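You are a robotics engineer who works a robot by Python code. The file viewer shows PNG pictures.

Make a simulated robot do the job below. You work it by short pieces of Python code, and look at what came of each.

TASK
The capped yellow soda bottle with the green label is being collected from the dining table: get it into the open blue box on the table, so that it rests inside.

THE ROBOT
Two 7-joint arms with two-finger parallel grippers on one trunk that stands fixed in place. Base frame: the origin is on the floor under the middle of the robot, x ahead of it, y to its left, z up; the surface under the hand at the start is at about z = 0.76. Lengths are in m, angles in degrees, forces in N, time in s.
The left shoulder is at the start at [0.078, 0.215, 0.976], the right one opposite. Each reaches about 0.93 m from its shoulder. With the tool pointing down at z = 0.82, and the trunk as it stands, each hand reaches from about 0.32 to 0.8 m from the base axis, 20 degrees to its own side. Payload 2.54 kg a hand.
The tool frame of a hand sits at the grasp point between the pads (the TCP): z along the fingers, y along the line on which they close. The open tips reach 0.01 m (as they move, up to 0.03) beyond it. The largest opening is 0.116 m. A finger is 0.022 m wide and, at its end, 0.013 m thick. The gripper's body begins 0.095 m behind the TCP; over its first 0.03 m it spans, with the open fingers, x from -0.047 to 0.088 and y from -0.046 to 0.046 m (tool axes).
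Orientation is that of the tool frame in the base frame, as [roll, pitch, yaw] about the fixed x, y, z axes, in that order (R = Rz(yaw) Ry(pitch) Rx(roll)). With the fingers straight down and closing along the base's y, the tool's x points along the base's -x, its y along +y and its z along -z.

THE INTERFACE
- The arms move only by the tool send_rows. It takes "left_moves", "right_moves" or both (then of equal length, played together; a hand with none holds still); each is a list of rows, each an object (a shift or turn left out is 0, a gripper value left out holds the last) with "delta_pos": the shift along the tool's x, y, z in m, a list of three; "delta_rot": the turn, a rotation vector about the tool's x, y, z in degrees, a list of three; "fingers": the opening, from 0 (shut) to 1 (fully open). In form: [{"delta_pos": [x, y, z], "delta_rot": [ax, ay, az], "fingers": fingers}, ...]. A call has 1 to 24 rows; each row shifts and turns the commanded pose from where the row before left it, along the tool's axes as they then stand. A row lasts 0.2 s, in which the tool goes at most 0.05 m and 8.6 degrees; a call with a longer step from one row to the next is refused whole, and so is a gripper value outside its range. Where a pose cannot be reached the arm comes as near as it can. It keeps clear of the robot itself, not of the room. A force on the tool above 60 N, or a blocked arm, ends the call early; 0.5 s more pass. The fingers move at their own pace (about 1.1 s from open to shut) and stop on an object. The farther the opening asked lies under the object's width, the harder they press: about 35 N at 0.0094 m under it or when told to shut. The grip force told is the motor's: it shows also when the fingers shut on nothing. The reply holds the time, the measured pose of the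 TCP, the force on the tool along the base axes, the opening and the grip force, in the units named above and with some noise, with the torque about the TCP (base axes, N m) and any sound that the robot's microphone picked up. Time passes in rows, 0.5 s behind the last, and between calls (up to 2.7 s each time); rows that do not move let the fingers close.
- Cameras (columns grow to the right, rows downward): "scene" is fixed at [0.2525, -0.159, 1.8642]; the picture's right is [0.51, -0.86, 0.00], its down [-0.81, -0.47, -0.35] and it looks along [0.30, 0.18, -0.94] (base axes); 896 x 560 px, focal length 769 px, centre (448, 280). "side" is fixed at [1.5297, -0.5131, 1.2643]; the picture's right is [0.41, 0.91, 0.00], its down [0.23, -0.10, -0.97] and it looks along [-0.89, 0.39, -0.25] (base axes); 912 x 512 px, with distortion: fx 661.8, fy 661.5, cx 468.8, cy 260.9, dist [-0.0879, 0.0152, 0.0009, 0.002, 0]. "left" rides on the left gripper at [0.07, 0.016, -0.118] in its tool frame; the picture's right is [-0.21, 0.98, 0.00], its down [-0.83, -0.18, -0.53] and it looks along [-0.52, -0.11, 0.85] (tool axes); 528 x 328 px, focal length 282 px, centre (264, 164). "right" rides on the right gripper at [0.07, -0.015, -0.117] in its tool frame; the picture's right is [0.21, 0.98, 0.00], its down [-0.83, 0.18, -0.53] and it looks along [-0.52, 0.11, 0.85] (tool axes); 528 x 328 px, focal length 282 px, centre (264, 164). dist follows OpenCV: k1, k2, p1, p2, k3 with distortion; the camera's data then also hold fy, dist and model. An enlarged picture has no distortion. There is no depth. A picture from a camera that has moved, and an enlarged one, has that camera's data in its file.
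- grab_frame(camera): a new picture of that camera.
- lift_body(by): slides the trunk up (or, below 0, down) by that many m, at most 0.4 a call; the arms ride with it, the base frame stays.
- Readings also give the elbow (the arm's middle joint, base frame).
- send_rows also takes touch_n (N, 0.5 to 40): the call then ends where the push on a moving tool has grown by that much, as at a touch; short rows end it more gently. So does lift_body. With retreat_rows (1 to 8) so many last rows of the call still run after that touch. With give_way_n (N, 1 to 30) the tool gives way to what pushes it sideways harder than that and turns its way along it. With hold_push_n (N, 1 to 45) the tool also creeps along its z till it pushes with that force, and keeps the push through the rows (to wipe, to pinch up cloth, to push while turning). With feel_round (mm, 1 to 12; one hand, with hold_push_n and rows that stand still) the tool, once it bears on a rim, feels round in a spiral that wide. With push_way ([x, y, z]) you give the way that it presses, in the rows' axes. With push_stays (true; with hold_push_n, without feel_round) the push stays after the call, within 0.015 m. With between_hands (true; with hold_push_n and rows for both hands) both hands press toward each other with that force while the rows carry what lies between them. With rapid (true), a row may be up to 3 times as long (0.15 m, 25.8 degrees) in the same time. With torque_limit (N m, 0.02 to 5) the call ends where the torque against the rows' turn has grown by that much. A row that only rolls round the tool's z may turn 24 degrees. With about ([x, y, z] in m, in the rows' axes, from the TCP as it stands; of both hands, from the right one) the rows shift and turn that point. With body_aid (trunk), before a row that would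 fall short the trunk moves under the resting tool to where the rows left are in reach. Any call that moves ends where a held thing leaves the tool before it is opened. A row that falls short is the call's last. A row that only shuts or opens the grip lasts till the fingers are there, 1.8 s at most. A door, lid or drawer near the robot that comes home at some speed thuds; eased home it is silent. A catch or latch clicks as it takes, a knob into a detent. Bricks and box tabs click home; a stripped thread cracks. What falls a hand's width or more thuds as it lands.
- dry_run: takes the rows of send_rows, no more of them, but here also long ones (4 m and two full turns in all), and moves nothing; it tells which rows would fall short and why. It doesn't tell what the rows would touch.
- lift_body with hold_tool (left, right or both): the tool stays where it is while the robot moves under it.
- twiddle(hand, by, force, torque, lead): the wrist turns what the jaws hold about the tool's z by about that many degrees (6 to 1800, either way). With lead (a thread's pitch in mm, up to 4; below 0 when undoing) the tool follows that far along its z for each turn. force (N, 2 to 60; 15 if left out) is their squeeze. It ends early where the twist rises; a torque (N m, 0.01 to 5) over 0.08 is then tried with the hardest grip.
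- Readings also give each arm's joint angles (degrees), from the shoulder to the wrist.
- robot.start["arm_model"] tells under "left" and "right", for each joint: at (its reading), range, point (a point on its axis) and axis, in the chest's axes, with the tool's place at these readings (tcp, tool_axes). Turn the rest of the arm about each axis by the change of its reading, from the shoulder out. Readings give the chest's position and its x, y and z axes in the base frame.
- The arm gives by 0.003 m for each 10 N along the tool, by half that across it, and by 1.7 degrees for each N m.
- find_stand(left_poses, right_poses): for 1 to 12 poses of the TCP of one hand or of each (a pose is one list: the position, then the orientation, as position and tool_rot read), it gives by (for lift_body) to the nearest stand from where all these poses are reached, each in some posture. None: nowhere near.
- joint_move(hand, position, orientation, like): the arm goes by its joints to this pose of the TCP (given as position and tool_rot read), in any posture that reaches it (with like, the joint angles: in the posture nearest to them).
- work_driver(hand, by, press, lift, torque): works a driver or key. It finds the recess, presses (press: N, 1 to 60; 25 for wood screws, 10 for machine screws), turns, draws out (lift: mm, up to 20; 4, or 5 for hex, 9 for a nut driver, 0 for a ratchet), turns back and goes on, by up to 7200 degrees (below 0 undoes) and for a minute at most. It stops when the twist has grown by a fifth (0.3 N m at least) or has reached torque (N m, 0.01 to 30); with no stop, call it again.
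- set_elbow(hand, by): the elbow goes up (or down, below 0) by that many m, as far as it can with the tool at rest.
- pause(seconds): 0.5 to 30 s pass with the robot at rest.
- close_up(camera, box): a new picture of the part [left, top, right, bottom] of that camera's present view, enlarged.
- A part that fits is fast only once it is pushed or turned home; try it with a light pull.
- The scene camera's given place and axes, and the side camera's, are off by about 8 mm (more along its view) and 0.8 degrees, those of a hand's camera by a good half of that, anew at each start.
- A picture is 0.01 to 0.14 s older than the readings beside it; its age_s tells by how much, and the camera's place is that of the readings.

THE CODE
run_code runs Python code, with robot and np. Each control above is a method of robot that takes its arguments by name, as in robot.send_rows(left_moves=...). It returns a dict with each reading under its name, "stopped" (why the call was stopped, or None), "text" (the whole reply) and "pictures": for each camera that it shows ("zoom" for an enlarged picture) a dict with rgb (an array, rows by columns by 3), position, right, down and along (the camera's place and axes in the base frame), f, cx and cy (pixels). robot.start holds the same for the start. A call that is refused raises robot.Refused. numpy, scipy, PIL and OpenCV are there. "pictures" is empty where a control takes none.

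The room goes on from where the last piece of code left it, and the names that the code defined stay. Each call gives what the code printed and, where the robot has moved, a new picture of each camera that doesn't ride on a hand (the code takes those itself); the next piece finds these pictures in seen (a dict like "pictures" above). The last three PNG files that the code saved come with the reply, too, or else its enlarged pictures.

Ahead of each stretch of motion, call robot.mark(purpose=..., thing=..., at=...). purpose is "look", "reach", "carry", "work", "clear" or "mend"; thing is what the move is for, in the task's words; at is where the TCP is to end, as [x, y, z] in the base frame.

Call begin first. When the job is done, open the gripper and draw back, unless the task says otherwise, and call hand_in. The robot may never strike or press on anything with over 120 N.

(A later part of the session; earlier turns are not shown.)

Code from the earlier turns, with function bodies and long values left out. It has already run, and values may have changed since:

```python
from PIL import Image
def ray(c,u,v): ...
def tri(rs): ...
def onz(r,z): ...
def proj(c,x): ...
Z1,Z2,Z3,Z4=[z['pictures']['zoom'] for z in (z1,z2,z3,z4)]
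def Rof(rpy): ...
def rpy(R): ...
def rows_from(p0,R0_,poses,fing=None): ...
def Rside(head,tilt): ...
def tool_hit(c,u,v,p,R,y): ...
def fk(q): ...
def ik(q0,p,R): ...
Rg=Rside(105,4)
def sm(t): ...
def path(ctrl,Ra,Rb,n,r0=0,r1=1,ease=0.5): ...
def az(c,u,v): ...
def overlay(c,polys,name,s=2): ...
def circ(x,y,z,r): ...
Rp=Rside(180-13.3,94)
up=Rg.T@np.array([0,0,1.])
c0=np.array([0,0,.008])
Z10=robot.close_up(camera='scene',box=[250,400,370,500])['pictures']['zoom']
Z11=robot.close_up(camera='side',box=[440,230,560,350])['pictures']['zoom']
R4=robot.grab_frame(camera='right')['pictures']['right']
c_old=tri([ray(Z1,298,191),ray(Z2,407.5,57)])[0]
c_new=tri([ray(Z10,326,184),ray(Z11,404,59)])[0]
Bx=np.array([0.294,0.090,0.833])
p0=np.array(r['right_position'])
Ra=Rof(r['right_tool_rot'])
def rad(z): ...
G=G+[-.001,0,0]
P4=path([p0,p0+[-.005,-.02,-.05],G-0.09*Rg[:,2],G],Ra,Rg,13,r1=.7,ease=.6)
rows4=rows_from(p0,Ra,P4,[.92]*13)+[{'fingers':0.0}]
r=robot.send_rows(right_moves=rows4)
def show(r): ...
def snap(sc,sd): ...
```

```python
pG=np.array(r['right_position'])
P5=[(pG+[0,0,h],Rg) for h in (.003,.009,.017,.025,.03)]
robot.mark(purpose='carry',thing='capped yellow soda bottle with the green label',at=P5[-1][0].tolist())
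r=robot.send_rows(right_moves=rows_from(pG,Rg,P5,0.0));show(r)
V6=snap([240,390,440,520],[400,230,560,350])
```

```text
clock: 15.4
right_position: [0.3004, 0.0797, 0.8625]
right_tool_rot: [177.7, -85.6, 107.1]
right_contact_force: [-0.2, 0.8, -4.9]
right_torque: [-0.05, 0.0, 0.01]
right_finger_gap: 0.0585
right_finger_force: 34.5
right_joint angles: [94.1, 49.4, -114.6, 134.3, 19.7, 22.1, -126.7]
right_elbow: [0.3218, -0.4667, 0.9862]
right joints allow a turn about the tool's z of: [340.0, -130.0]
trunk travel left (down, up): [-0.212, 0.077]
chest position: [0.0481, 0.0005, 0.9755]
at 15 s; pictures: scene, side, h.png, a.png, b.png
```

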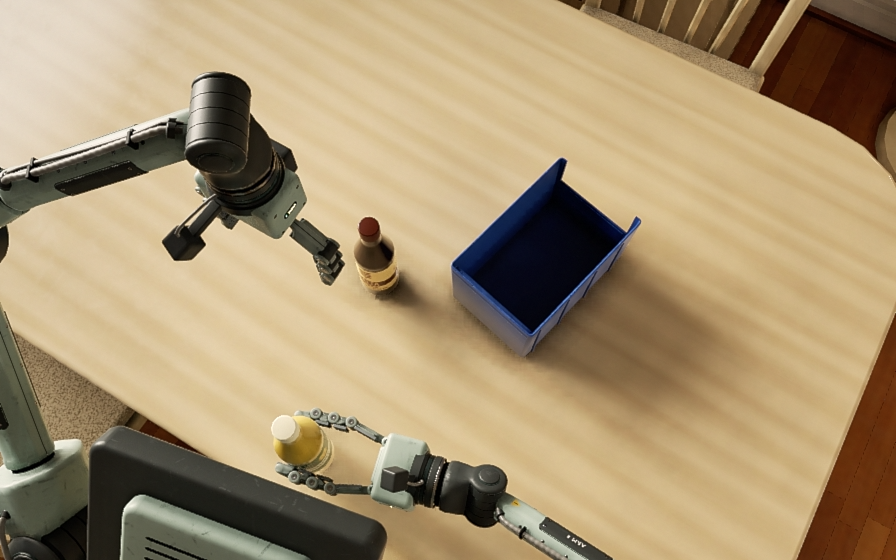

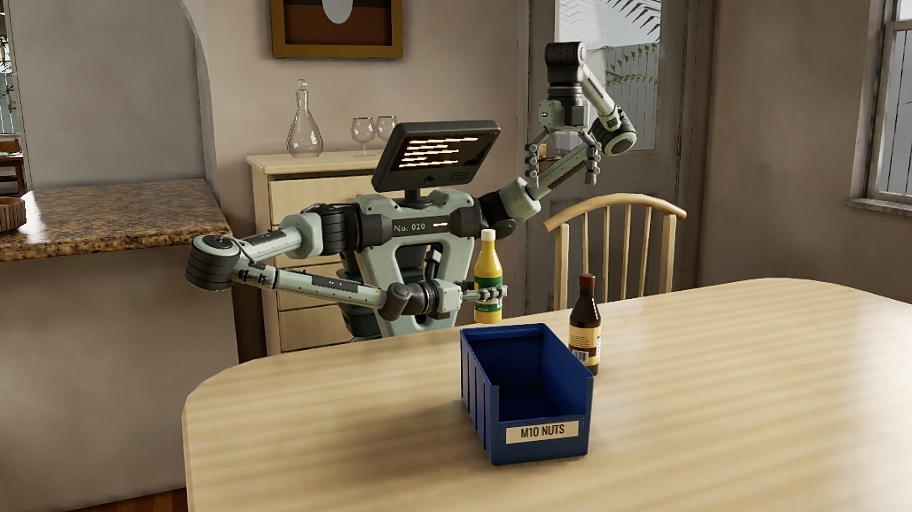

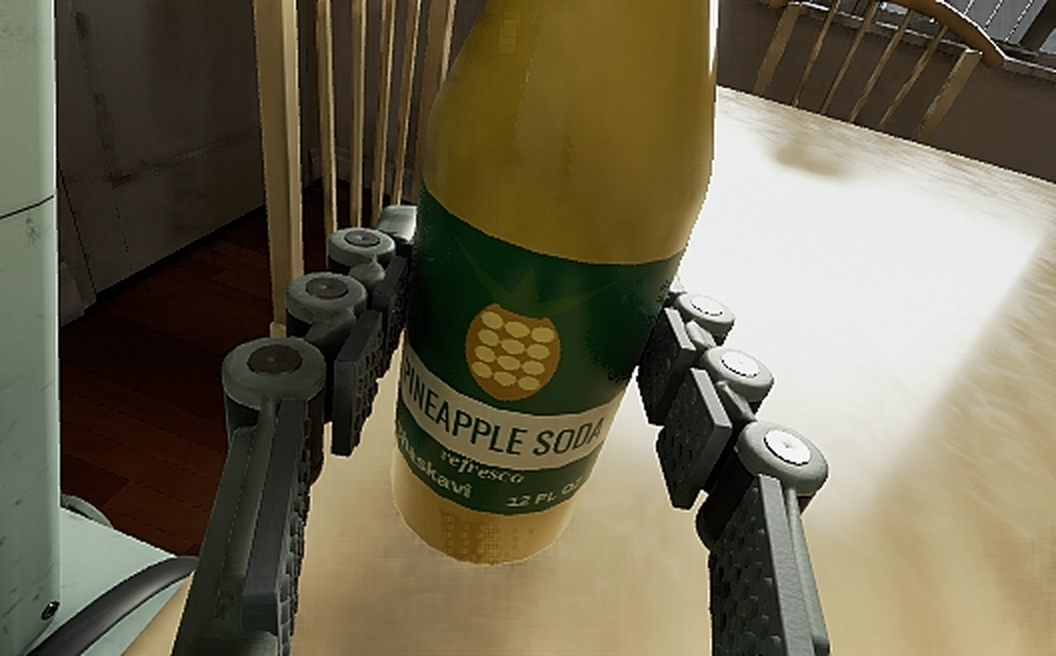

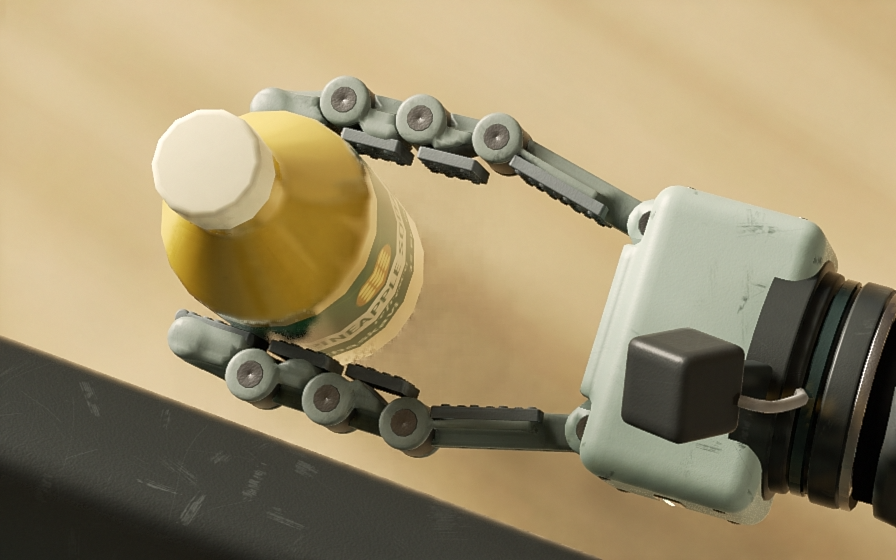

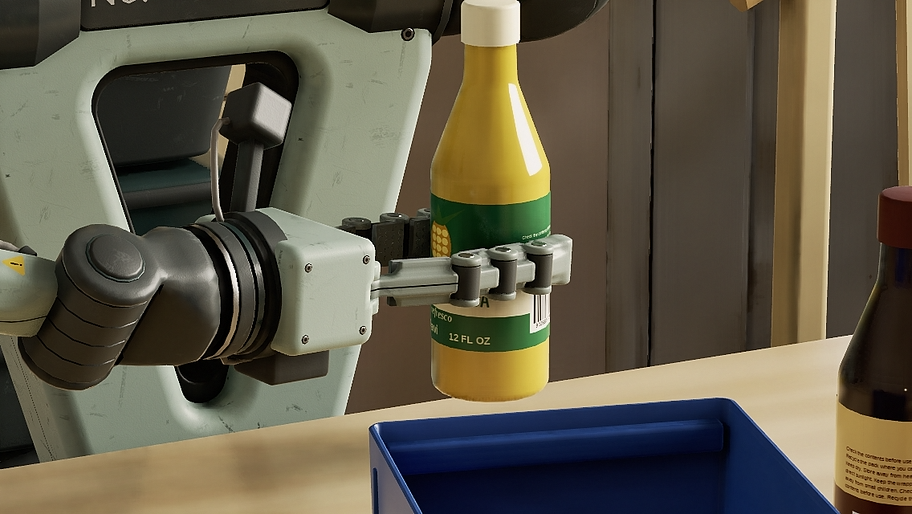

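```python
p0=np.array(r['right_position'])
H=np.array([0.726,-0.057,0.942])
P6=path([p0,p0+[0.01,-.005,.09],[0.43,-0.08,1.015],[0.69,-0.06,1.005],H],Rg,Rp,24,r0=.02,r1=.96,ease=.6)
rows6=rows_from(p0,Rg,P6,0.0)
dl=min(np.linalg.norm(p+R@(c0+.123*up)-[.45,.1,1.095]) for p,R in P6);print(dl)
lowz=min((p+R@(c0-.073*up))[2]-.03 for p,R in P6 if (p+R@(c0-.073*up))[0]>.53);print(lowz)
d=robot.dry_run(right_moves=rows6)['text'];print(d)
if dl>.075 and lowz>.895 and d.startswith('every'):
    robot.mark(purpose='carry',thing='capped yellow soda bottle with the green label',at=H.tolist())
    r=robot.send_rows(right_moves=rows6);show(r)
    V7=snap([430,140,670,370],[420,240,640,470])
```

```text
0.09676110876542332
0.9040194875979214
every row is in reach
clock: 21.4
right_position: [0.7253, -0.057, 0.9444]
right_tool_rot: [-179.9, 4.1, 166.7]
right_contact_force: [0.2, 0.6, -6.8]
right_torque: [-0.07, -0.05, -0.03]
right_finger_gap: 0.0585
right_finger_force: 34.4
right_joint angles: [115.5, -4.1, -127.3, 24.9, -47.6, 95.4, -143.2]
right_elbow: [0.3956, -0.1745, 1.1162]
right joints allow a turn about the tool's z of: [310.0, -30.0]
trunk travel left (down, up): [-0.212, 0.077]
chest position: [0.0485, 0.0004, 0.9755]
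at 21 s; pictures: scene, side, h.png, a.png, b.png
```

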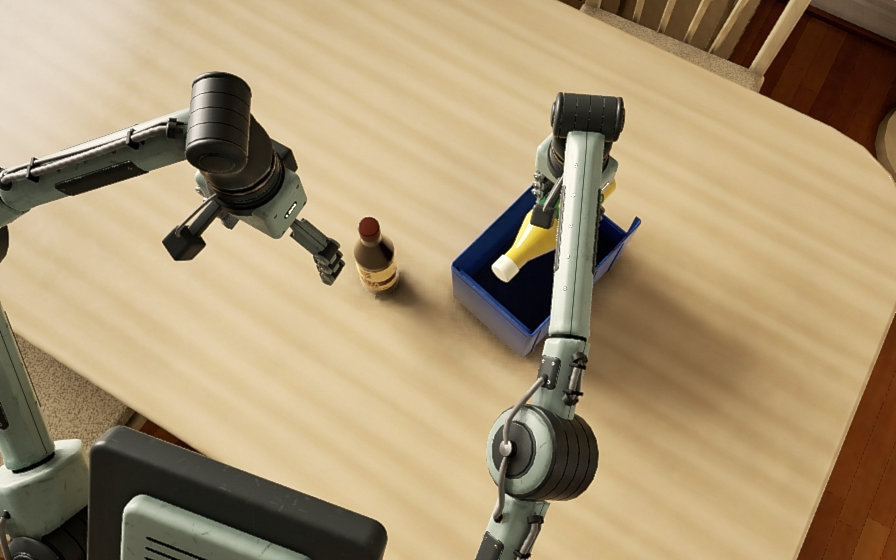

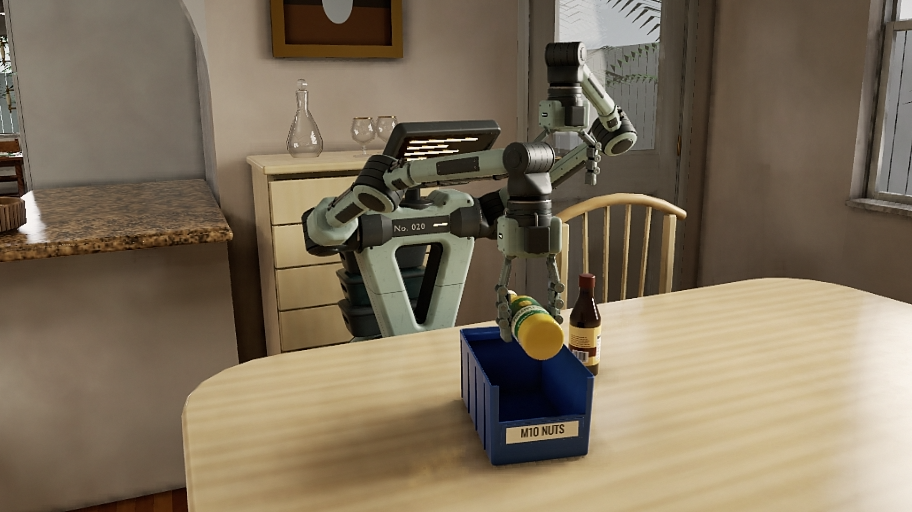

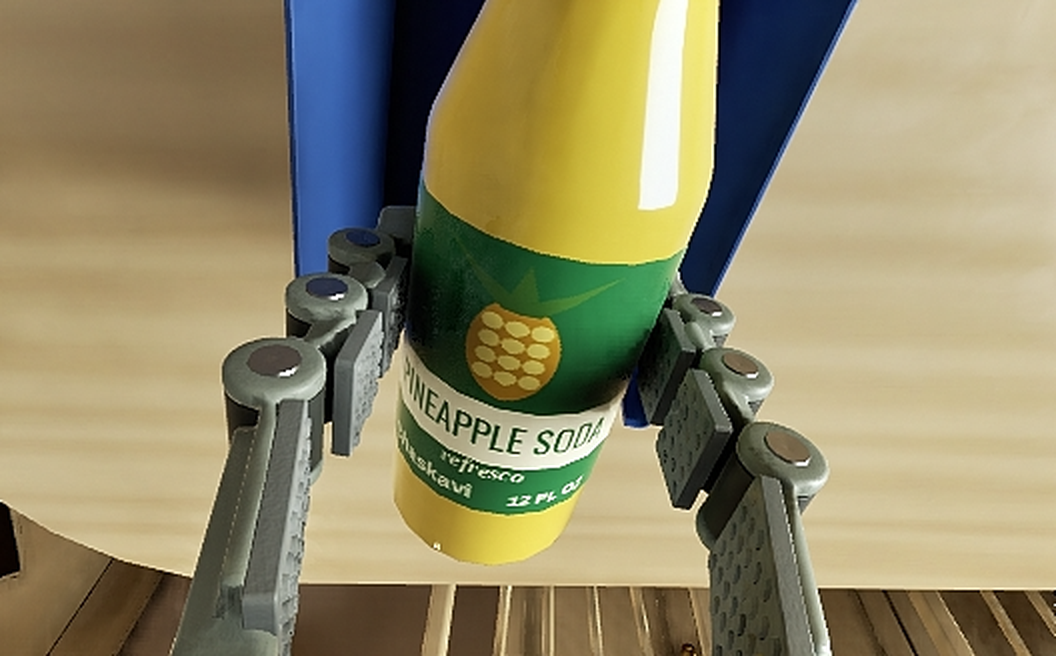

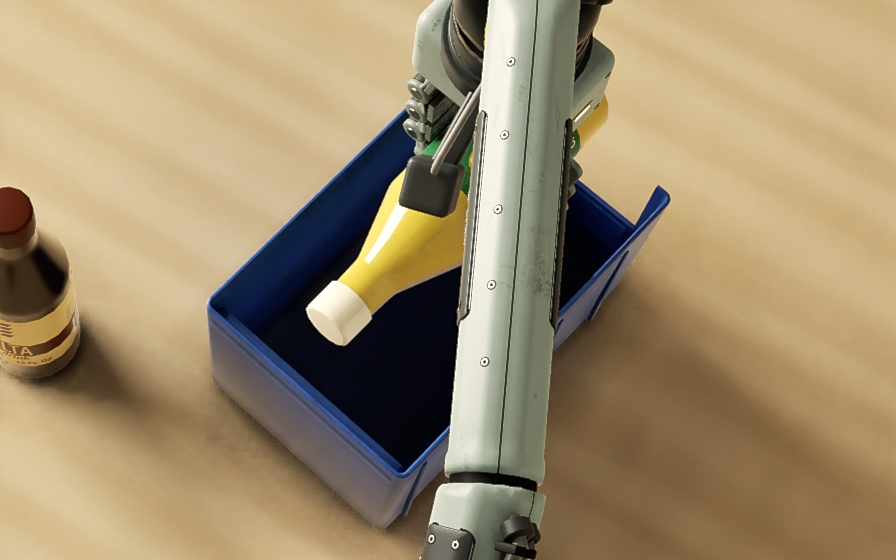

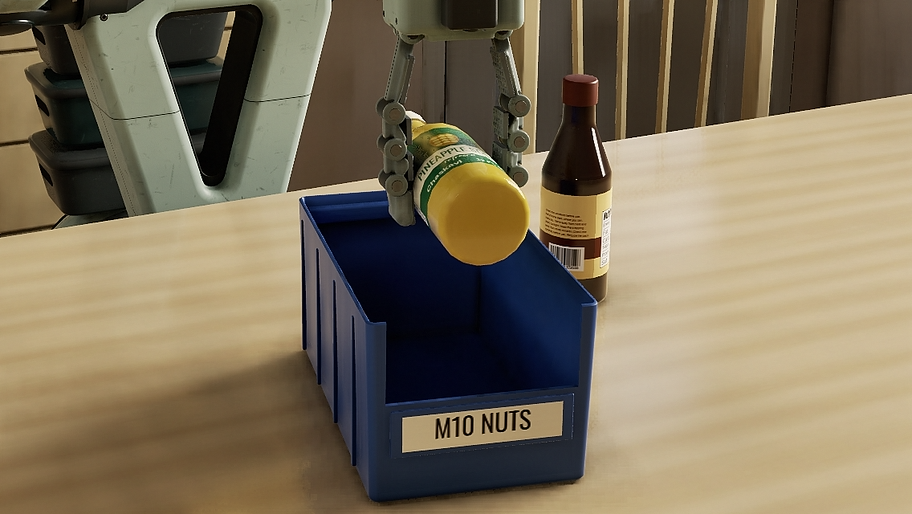

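```python
h,a,b=V7
pH=np.array(r['right_position']);RH=Rof(r['right_tool_rot'])
u=np.array([np.cos(np.radians(-13.3)),np.sin(np.radians(-13.3)),0]);w=np.cross([0,0,1],u)
def loc(x): return np.array([(x-pH)@u,(x-pH)@w,x[2]])
print('hand cam rims')
for uv in [(286,10),(296,270),(853,5),(718,290),(627,427)]:
    print(uv,loc(onz(ray(h,uv[0]/2,uv[1]/2),.882)))
print('fixed cams')
for n,(p,q_) in dict(nr=((403,477),(269,105)),nl=((209,302),(490,89)),fl=((477,43),(625,232)),fr=((669,198),(352,258))).items():
    print(n,loc(tri([ray(Z3,*p),ray(Z4,*q_)])[0]))
print('lip',loc(onz(ray(Z3,310,385),.868)),'front wall in',loc(onz(ray(Z3,555,168),.82)))
for z in(.930,.935): print('cap end',loc(onz(ray(a,328,324),z)),'base',loc(onz(ray(a,606,100),z+.015)),loc(onz(ray(b,485,220),z)))
print('model',loc(pH+RH@(c0+.122*up)),loc(pH+RH@(c0-.072*up)))
Z12=robot.close_up(camera='left',box=[90,160,290,328])['pictures']['zoom']
def ring(s,rad): 
    c=pH+RH@(c0+s*up);return [c+rad*(np.cos(t)*w+np.sin(t)*np.array([0,0,1])) for t in np.linspace(0,6.29,30)]
C=[np.array(x) for x in [(0.570,-0.096,.882),(0.605,0.047,.882),(0.829,-0.006,.882),(0.794,-0.148,.882)]]
overlay(Z12,[ring(.122,.015),ring(-.072,.03),C+[C[0]]],'o.png',2)
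overlay(a,[ring(.122,.015),ring(-.072,.03),C+[C[0]]],'o2.png',1)
overlay(b,[ring(.122,.015),ring(-.072,.03),C+[C[0]]],'o3.png',1)
print([loc(c) for c in C])
```

```text
hand cam rims
(286, 10) [-0.044  -0.0789  0.882 ]
(296, 270) [ 0.0399 -0.0782  0.882 ]
(853, 5) [-0.0784  0.0706  0.882 ]
(718, 290) [0.0138 0.0723 0.882 ]
(627, 427) [0.0888 0.0625 0.882 ]
fixed cams
nr [-0.1483 -0.0823  0.876 ]
nl [-0.1472  0.0641  0.8772]
fl [0.0845 0.0647 0.8793]
fr [ 0.0841 -0.0815  0.8777]
lip [-0.1426 -0.0127  0.868 ] front wall in [ 0.0805 -0.0167  0.82  ]
cap end [-0.1288 -0.0085  0.93  ] base [ 0.0699 -0.0333  0.945 ] [0.0559 0.0048 0.93  ]
cap end [-0.1304 -0.0096  0.935 ] base [ 0.0671 -0.0342  0.95  ] [0.0684 0.0008 0.935 ]
model [-0.1214  0.      0.9362] [ 0.0726 -0.      0.9365]
[array([-0.1422, -0.0737,  0.882 ]), array([-0.141 ,  0.0735,  0.882 ]), array([0.0892, 0.0735, 0.882 ]), array([ 0.0878, -0.0728,  0.882 ])]
at 21 s; pictures: o.png, o2.png, o3.png
```

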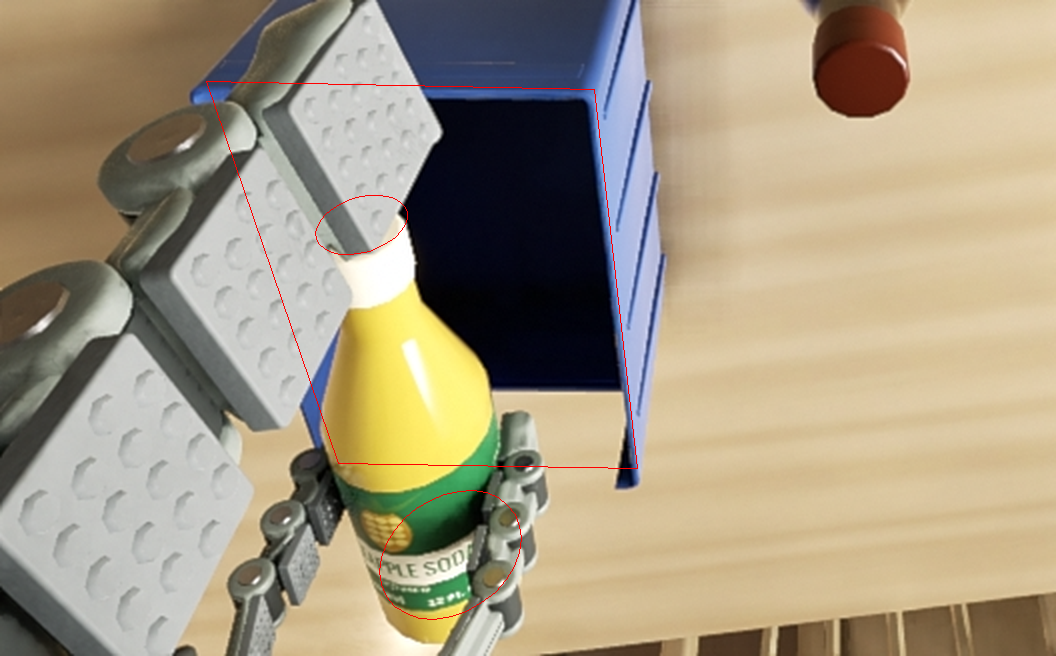

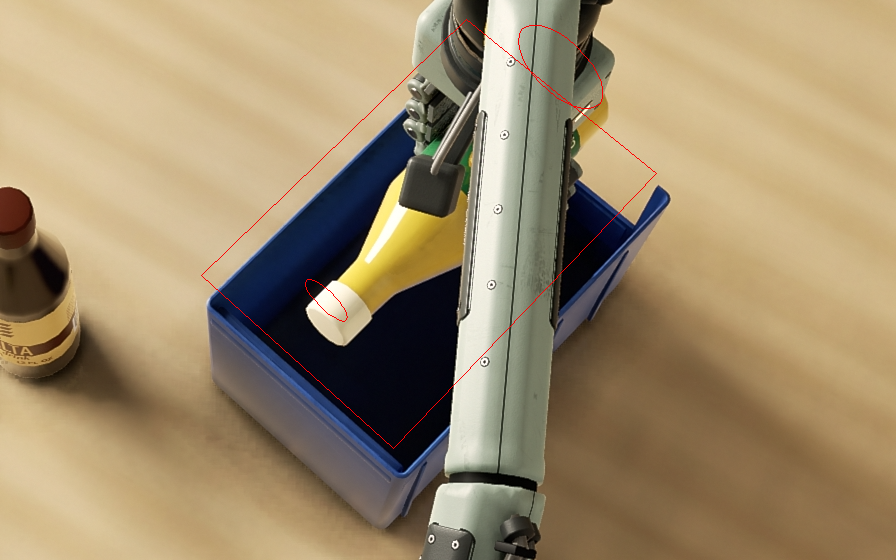

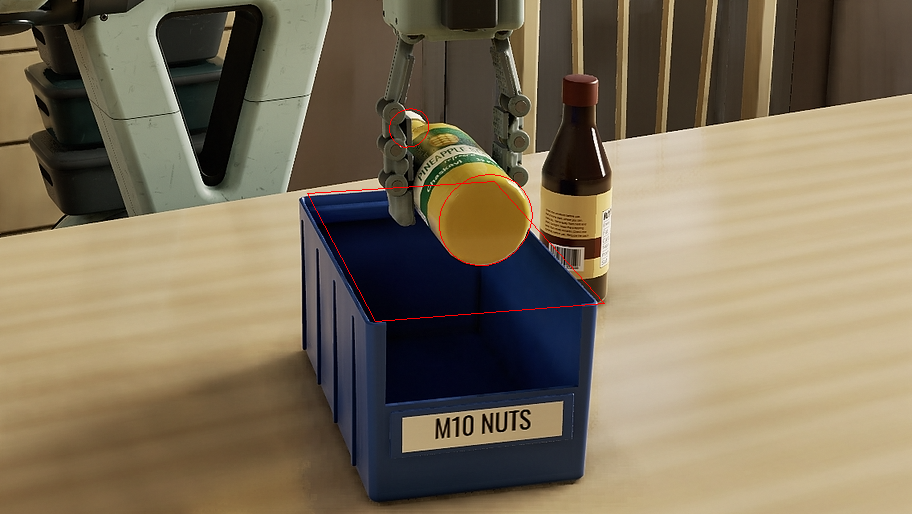

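```python
D=pH+0.001*u-0.002*w;D[2]=0.816
P7=path([pH,np.r_[D[:2],.9],D],Rp,Rp,9,ease=.7)
E=D.copy();E[2]=0.80
robot.mark(purpose='carry',thing='capped yellow soda bottle with the green label',at=E.tolist())
r=robot.send_rows(right_moves=rows_from(pH,Rp,P7,0.0));show(r)
if not r['stopped'] and r['right_contact_force'][2]<-3:
    P8=[(D-[0,0,.004*i],Rp) for i in range(1,7)]
    r=robot.send_rows(right_moves=rows_from(D,Rp,P8),touch_n=3.5);show(r)
V8=snap([430,140,670,370],[420,240,640,470])
```

```text
clock: 23.7
right_position: [0.7263, -0.0602, 0.8132]
right_tool_rot: [-179.9, 4.1, 166.7]
right_contact_force: [-0.3, 0.4, -5.8]
right_torque: [-0.02, -0.02, -0.02]
right_finger_gap: 0.0585
right_finger_force: 34.7
right_joint angles: [108.6, 4.2, -122.9, 44.2, -57.6, 80.5, -133.9]
right_elbow: [0.4103, -0.2224, 1.0767]
right joints allow a turn about the tool's z of: [310.0, -40.0]
trunk travel left (down, up): [-0.212, 0.077]
chest position: [0.0484, 0.0003, 0.9757]
clock: 25.4
right_position: [0.727, -0.061, 0.7999]
right_tool_rot: [-179.9, 4.1, 166.7]
right_contact_force: [0.3, 0.2, -3.4]
right_torque: [-0.03, -0.1, 0.01]
right_finger_gap: 0.058
right_finger_force: 34.6
right_joint angles: [107.4, 4.4, -122.9, 44.6, -58.3, 79.3, -133.6]
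right_elbow: [0.417, -0.2229, 1.0731]
right joints allow a turn about the tool's z of: [310.0, -40.0]
trunk travel left (down, up): [-0.213, 0.076]
chest position: [0.0483, 0.0004, 0.9757]
stopped in row 6 (right hand): the force on the tool changed by as much as was asked; the commanded pose now lies on the row's line, as far along as the tool got
at 25 s; pictures: scene, side, h.png, a.png, b.png
```

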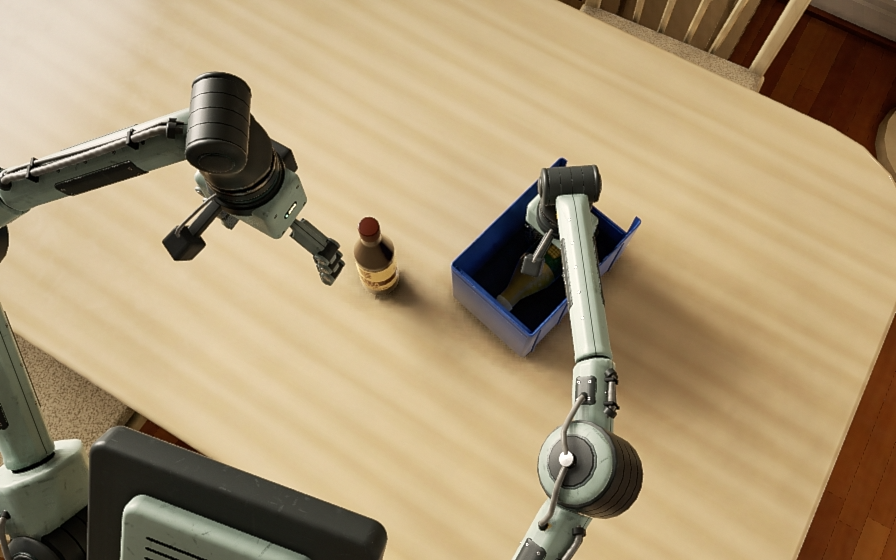

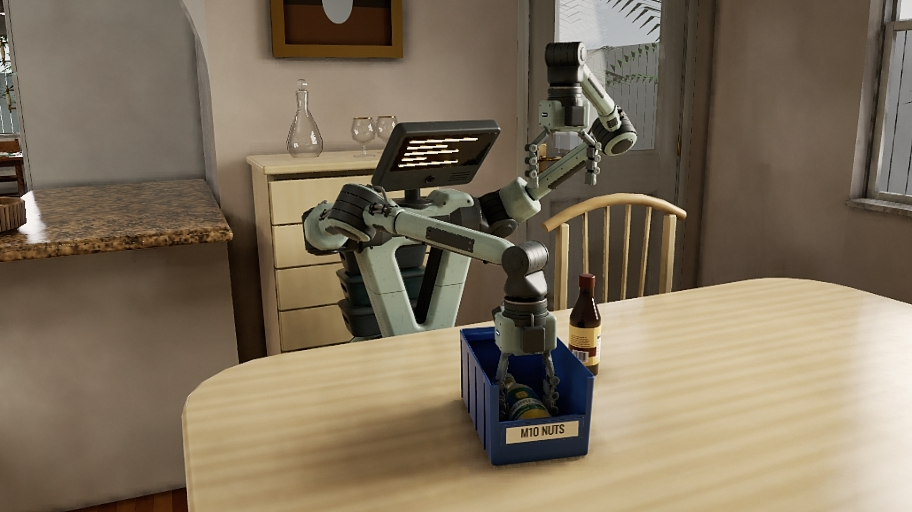

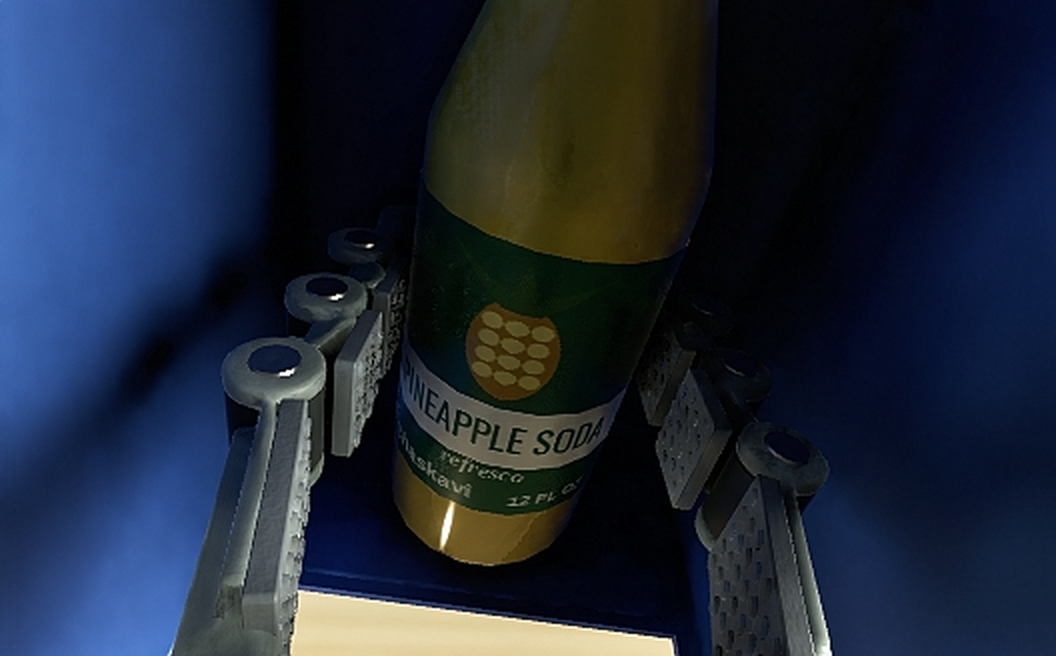

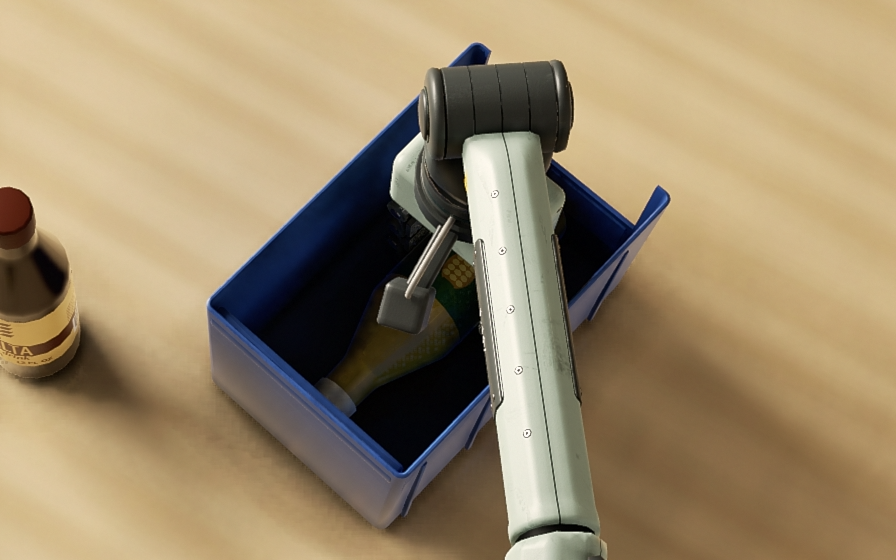

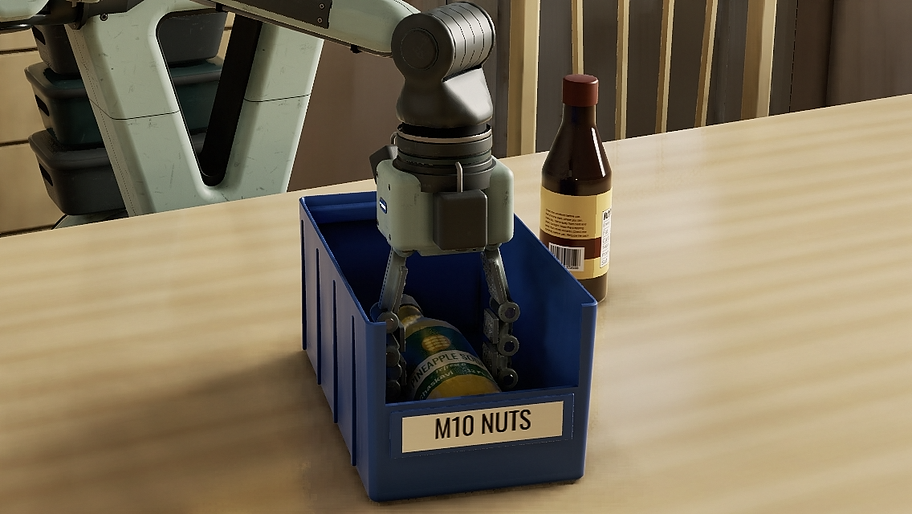

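```python
p0=np.array(r['right_position'])
F=p0-0.045*u;F[2]=0.99
P9=path([p0,p0+[0,0,.07],p0+[0,0,.16],F],Rp,Rp,9,ease=.7)
rows9=[{'fingers':0.63}]+rows_from(p0,Rp,P9,0.63)
d=robot.dry_run(right_moves=rows9)['text'];print(d)
if d.startswith('every'):
    robot.mark(purpose='clear',thing='capped yellow soda bottle with the green label',at=F.tolist())
    r=robot.send_rows(right_moves=rows9);show(r)
    V9=snap([430,140,670,370],[420,240,640,470])
```

```text
every row is in reach
clock: 28.9
right_position: [0.6818, -0.0496, 0.9876]
right_tool_rot: [-179.9, 4.0, 166.7]
right_contact_force: [-1.2, -0.2, 0.2]
right_torque: [-0.03, 0.0, 0.05]
right_finger_gap: 0.0731
right_finger_force: 0.0
right_joint angles: [122.5, 3.3, -117.7, 41.9, -53.5, 96.3, -133.5]
right_elbow: [0.3793, -0.2167, 1.1568]
right joints allow a turn about the tool's z of: [310.0, -40.0]
trunk travel left (down, up): [-0.213, 0.076]
chest position: [0.0477, -0.0014, 0.9769]
at 29 s; pictures: scene, side, h.png, a.png, b.png
```

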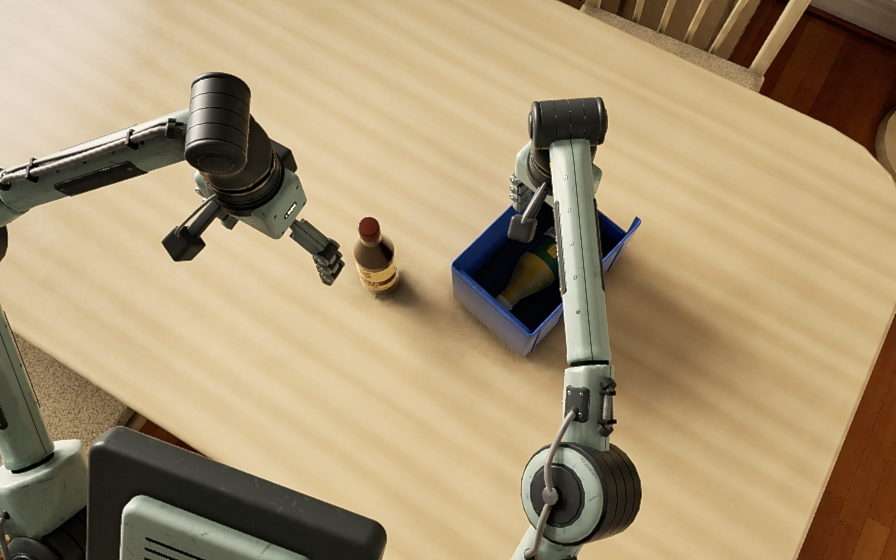

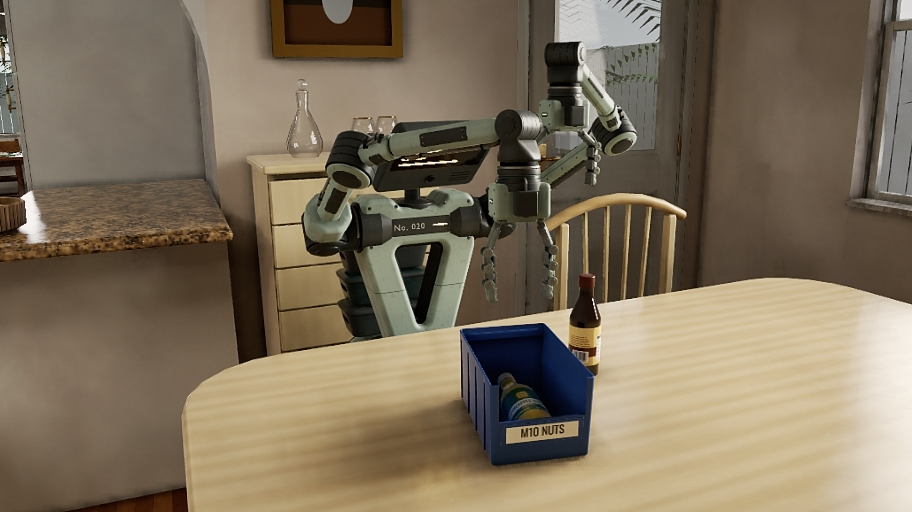

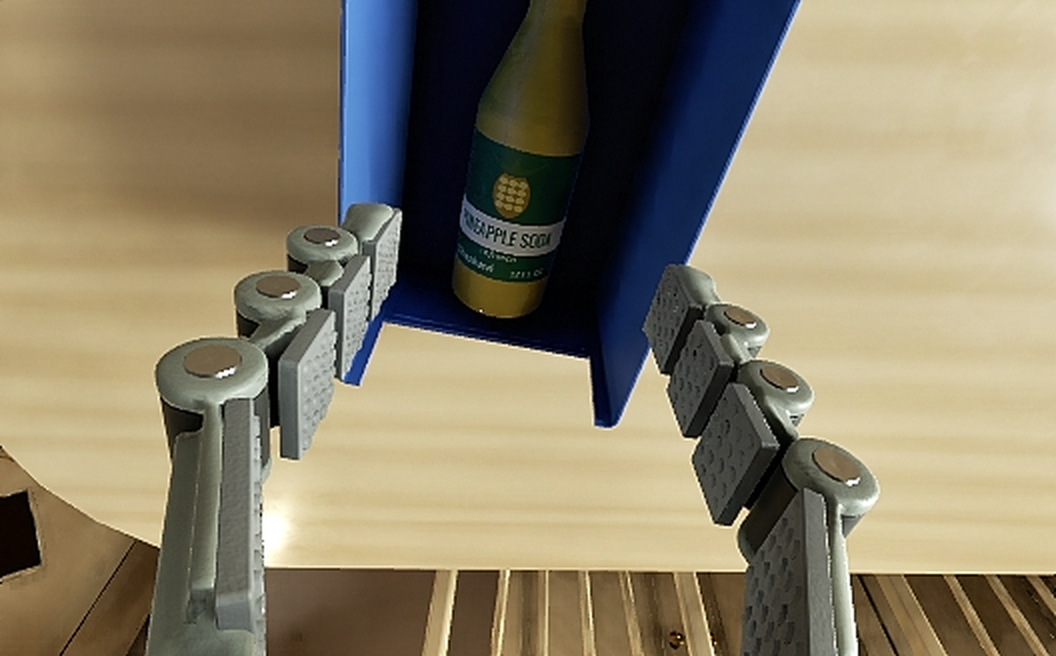

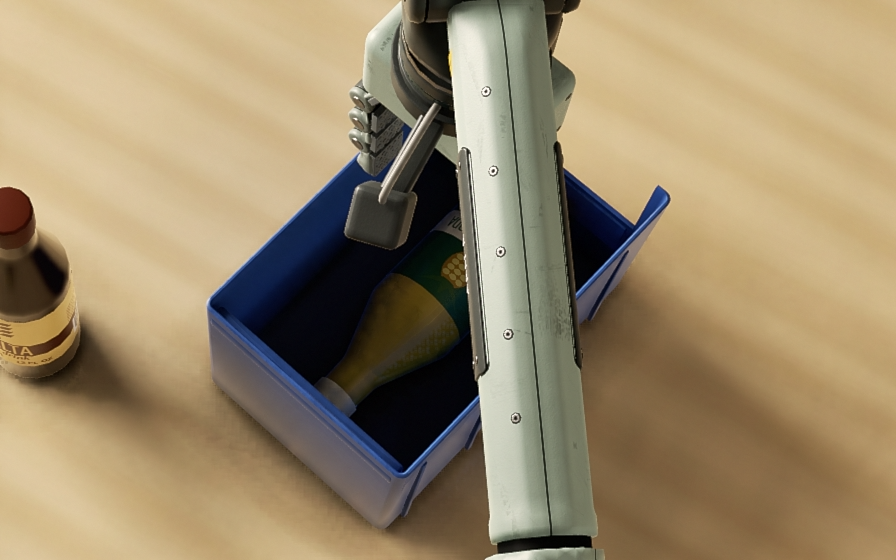

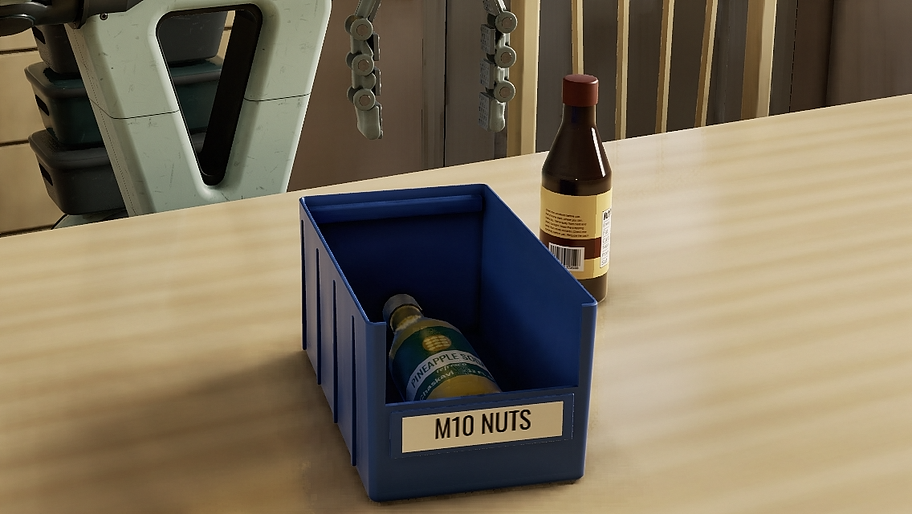

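Request:
hand_in()

```text
Handed in.
```

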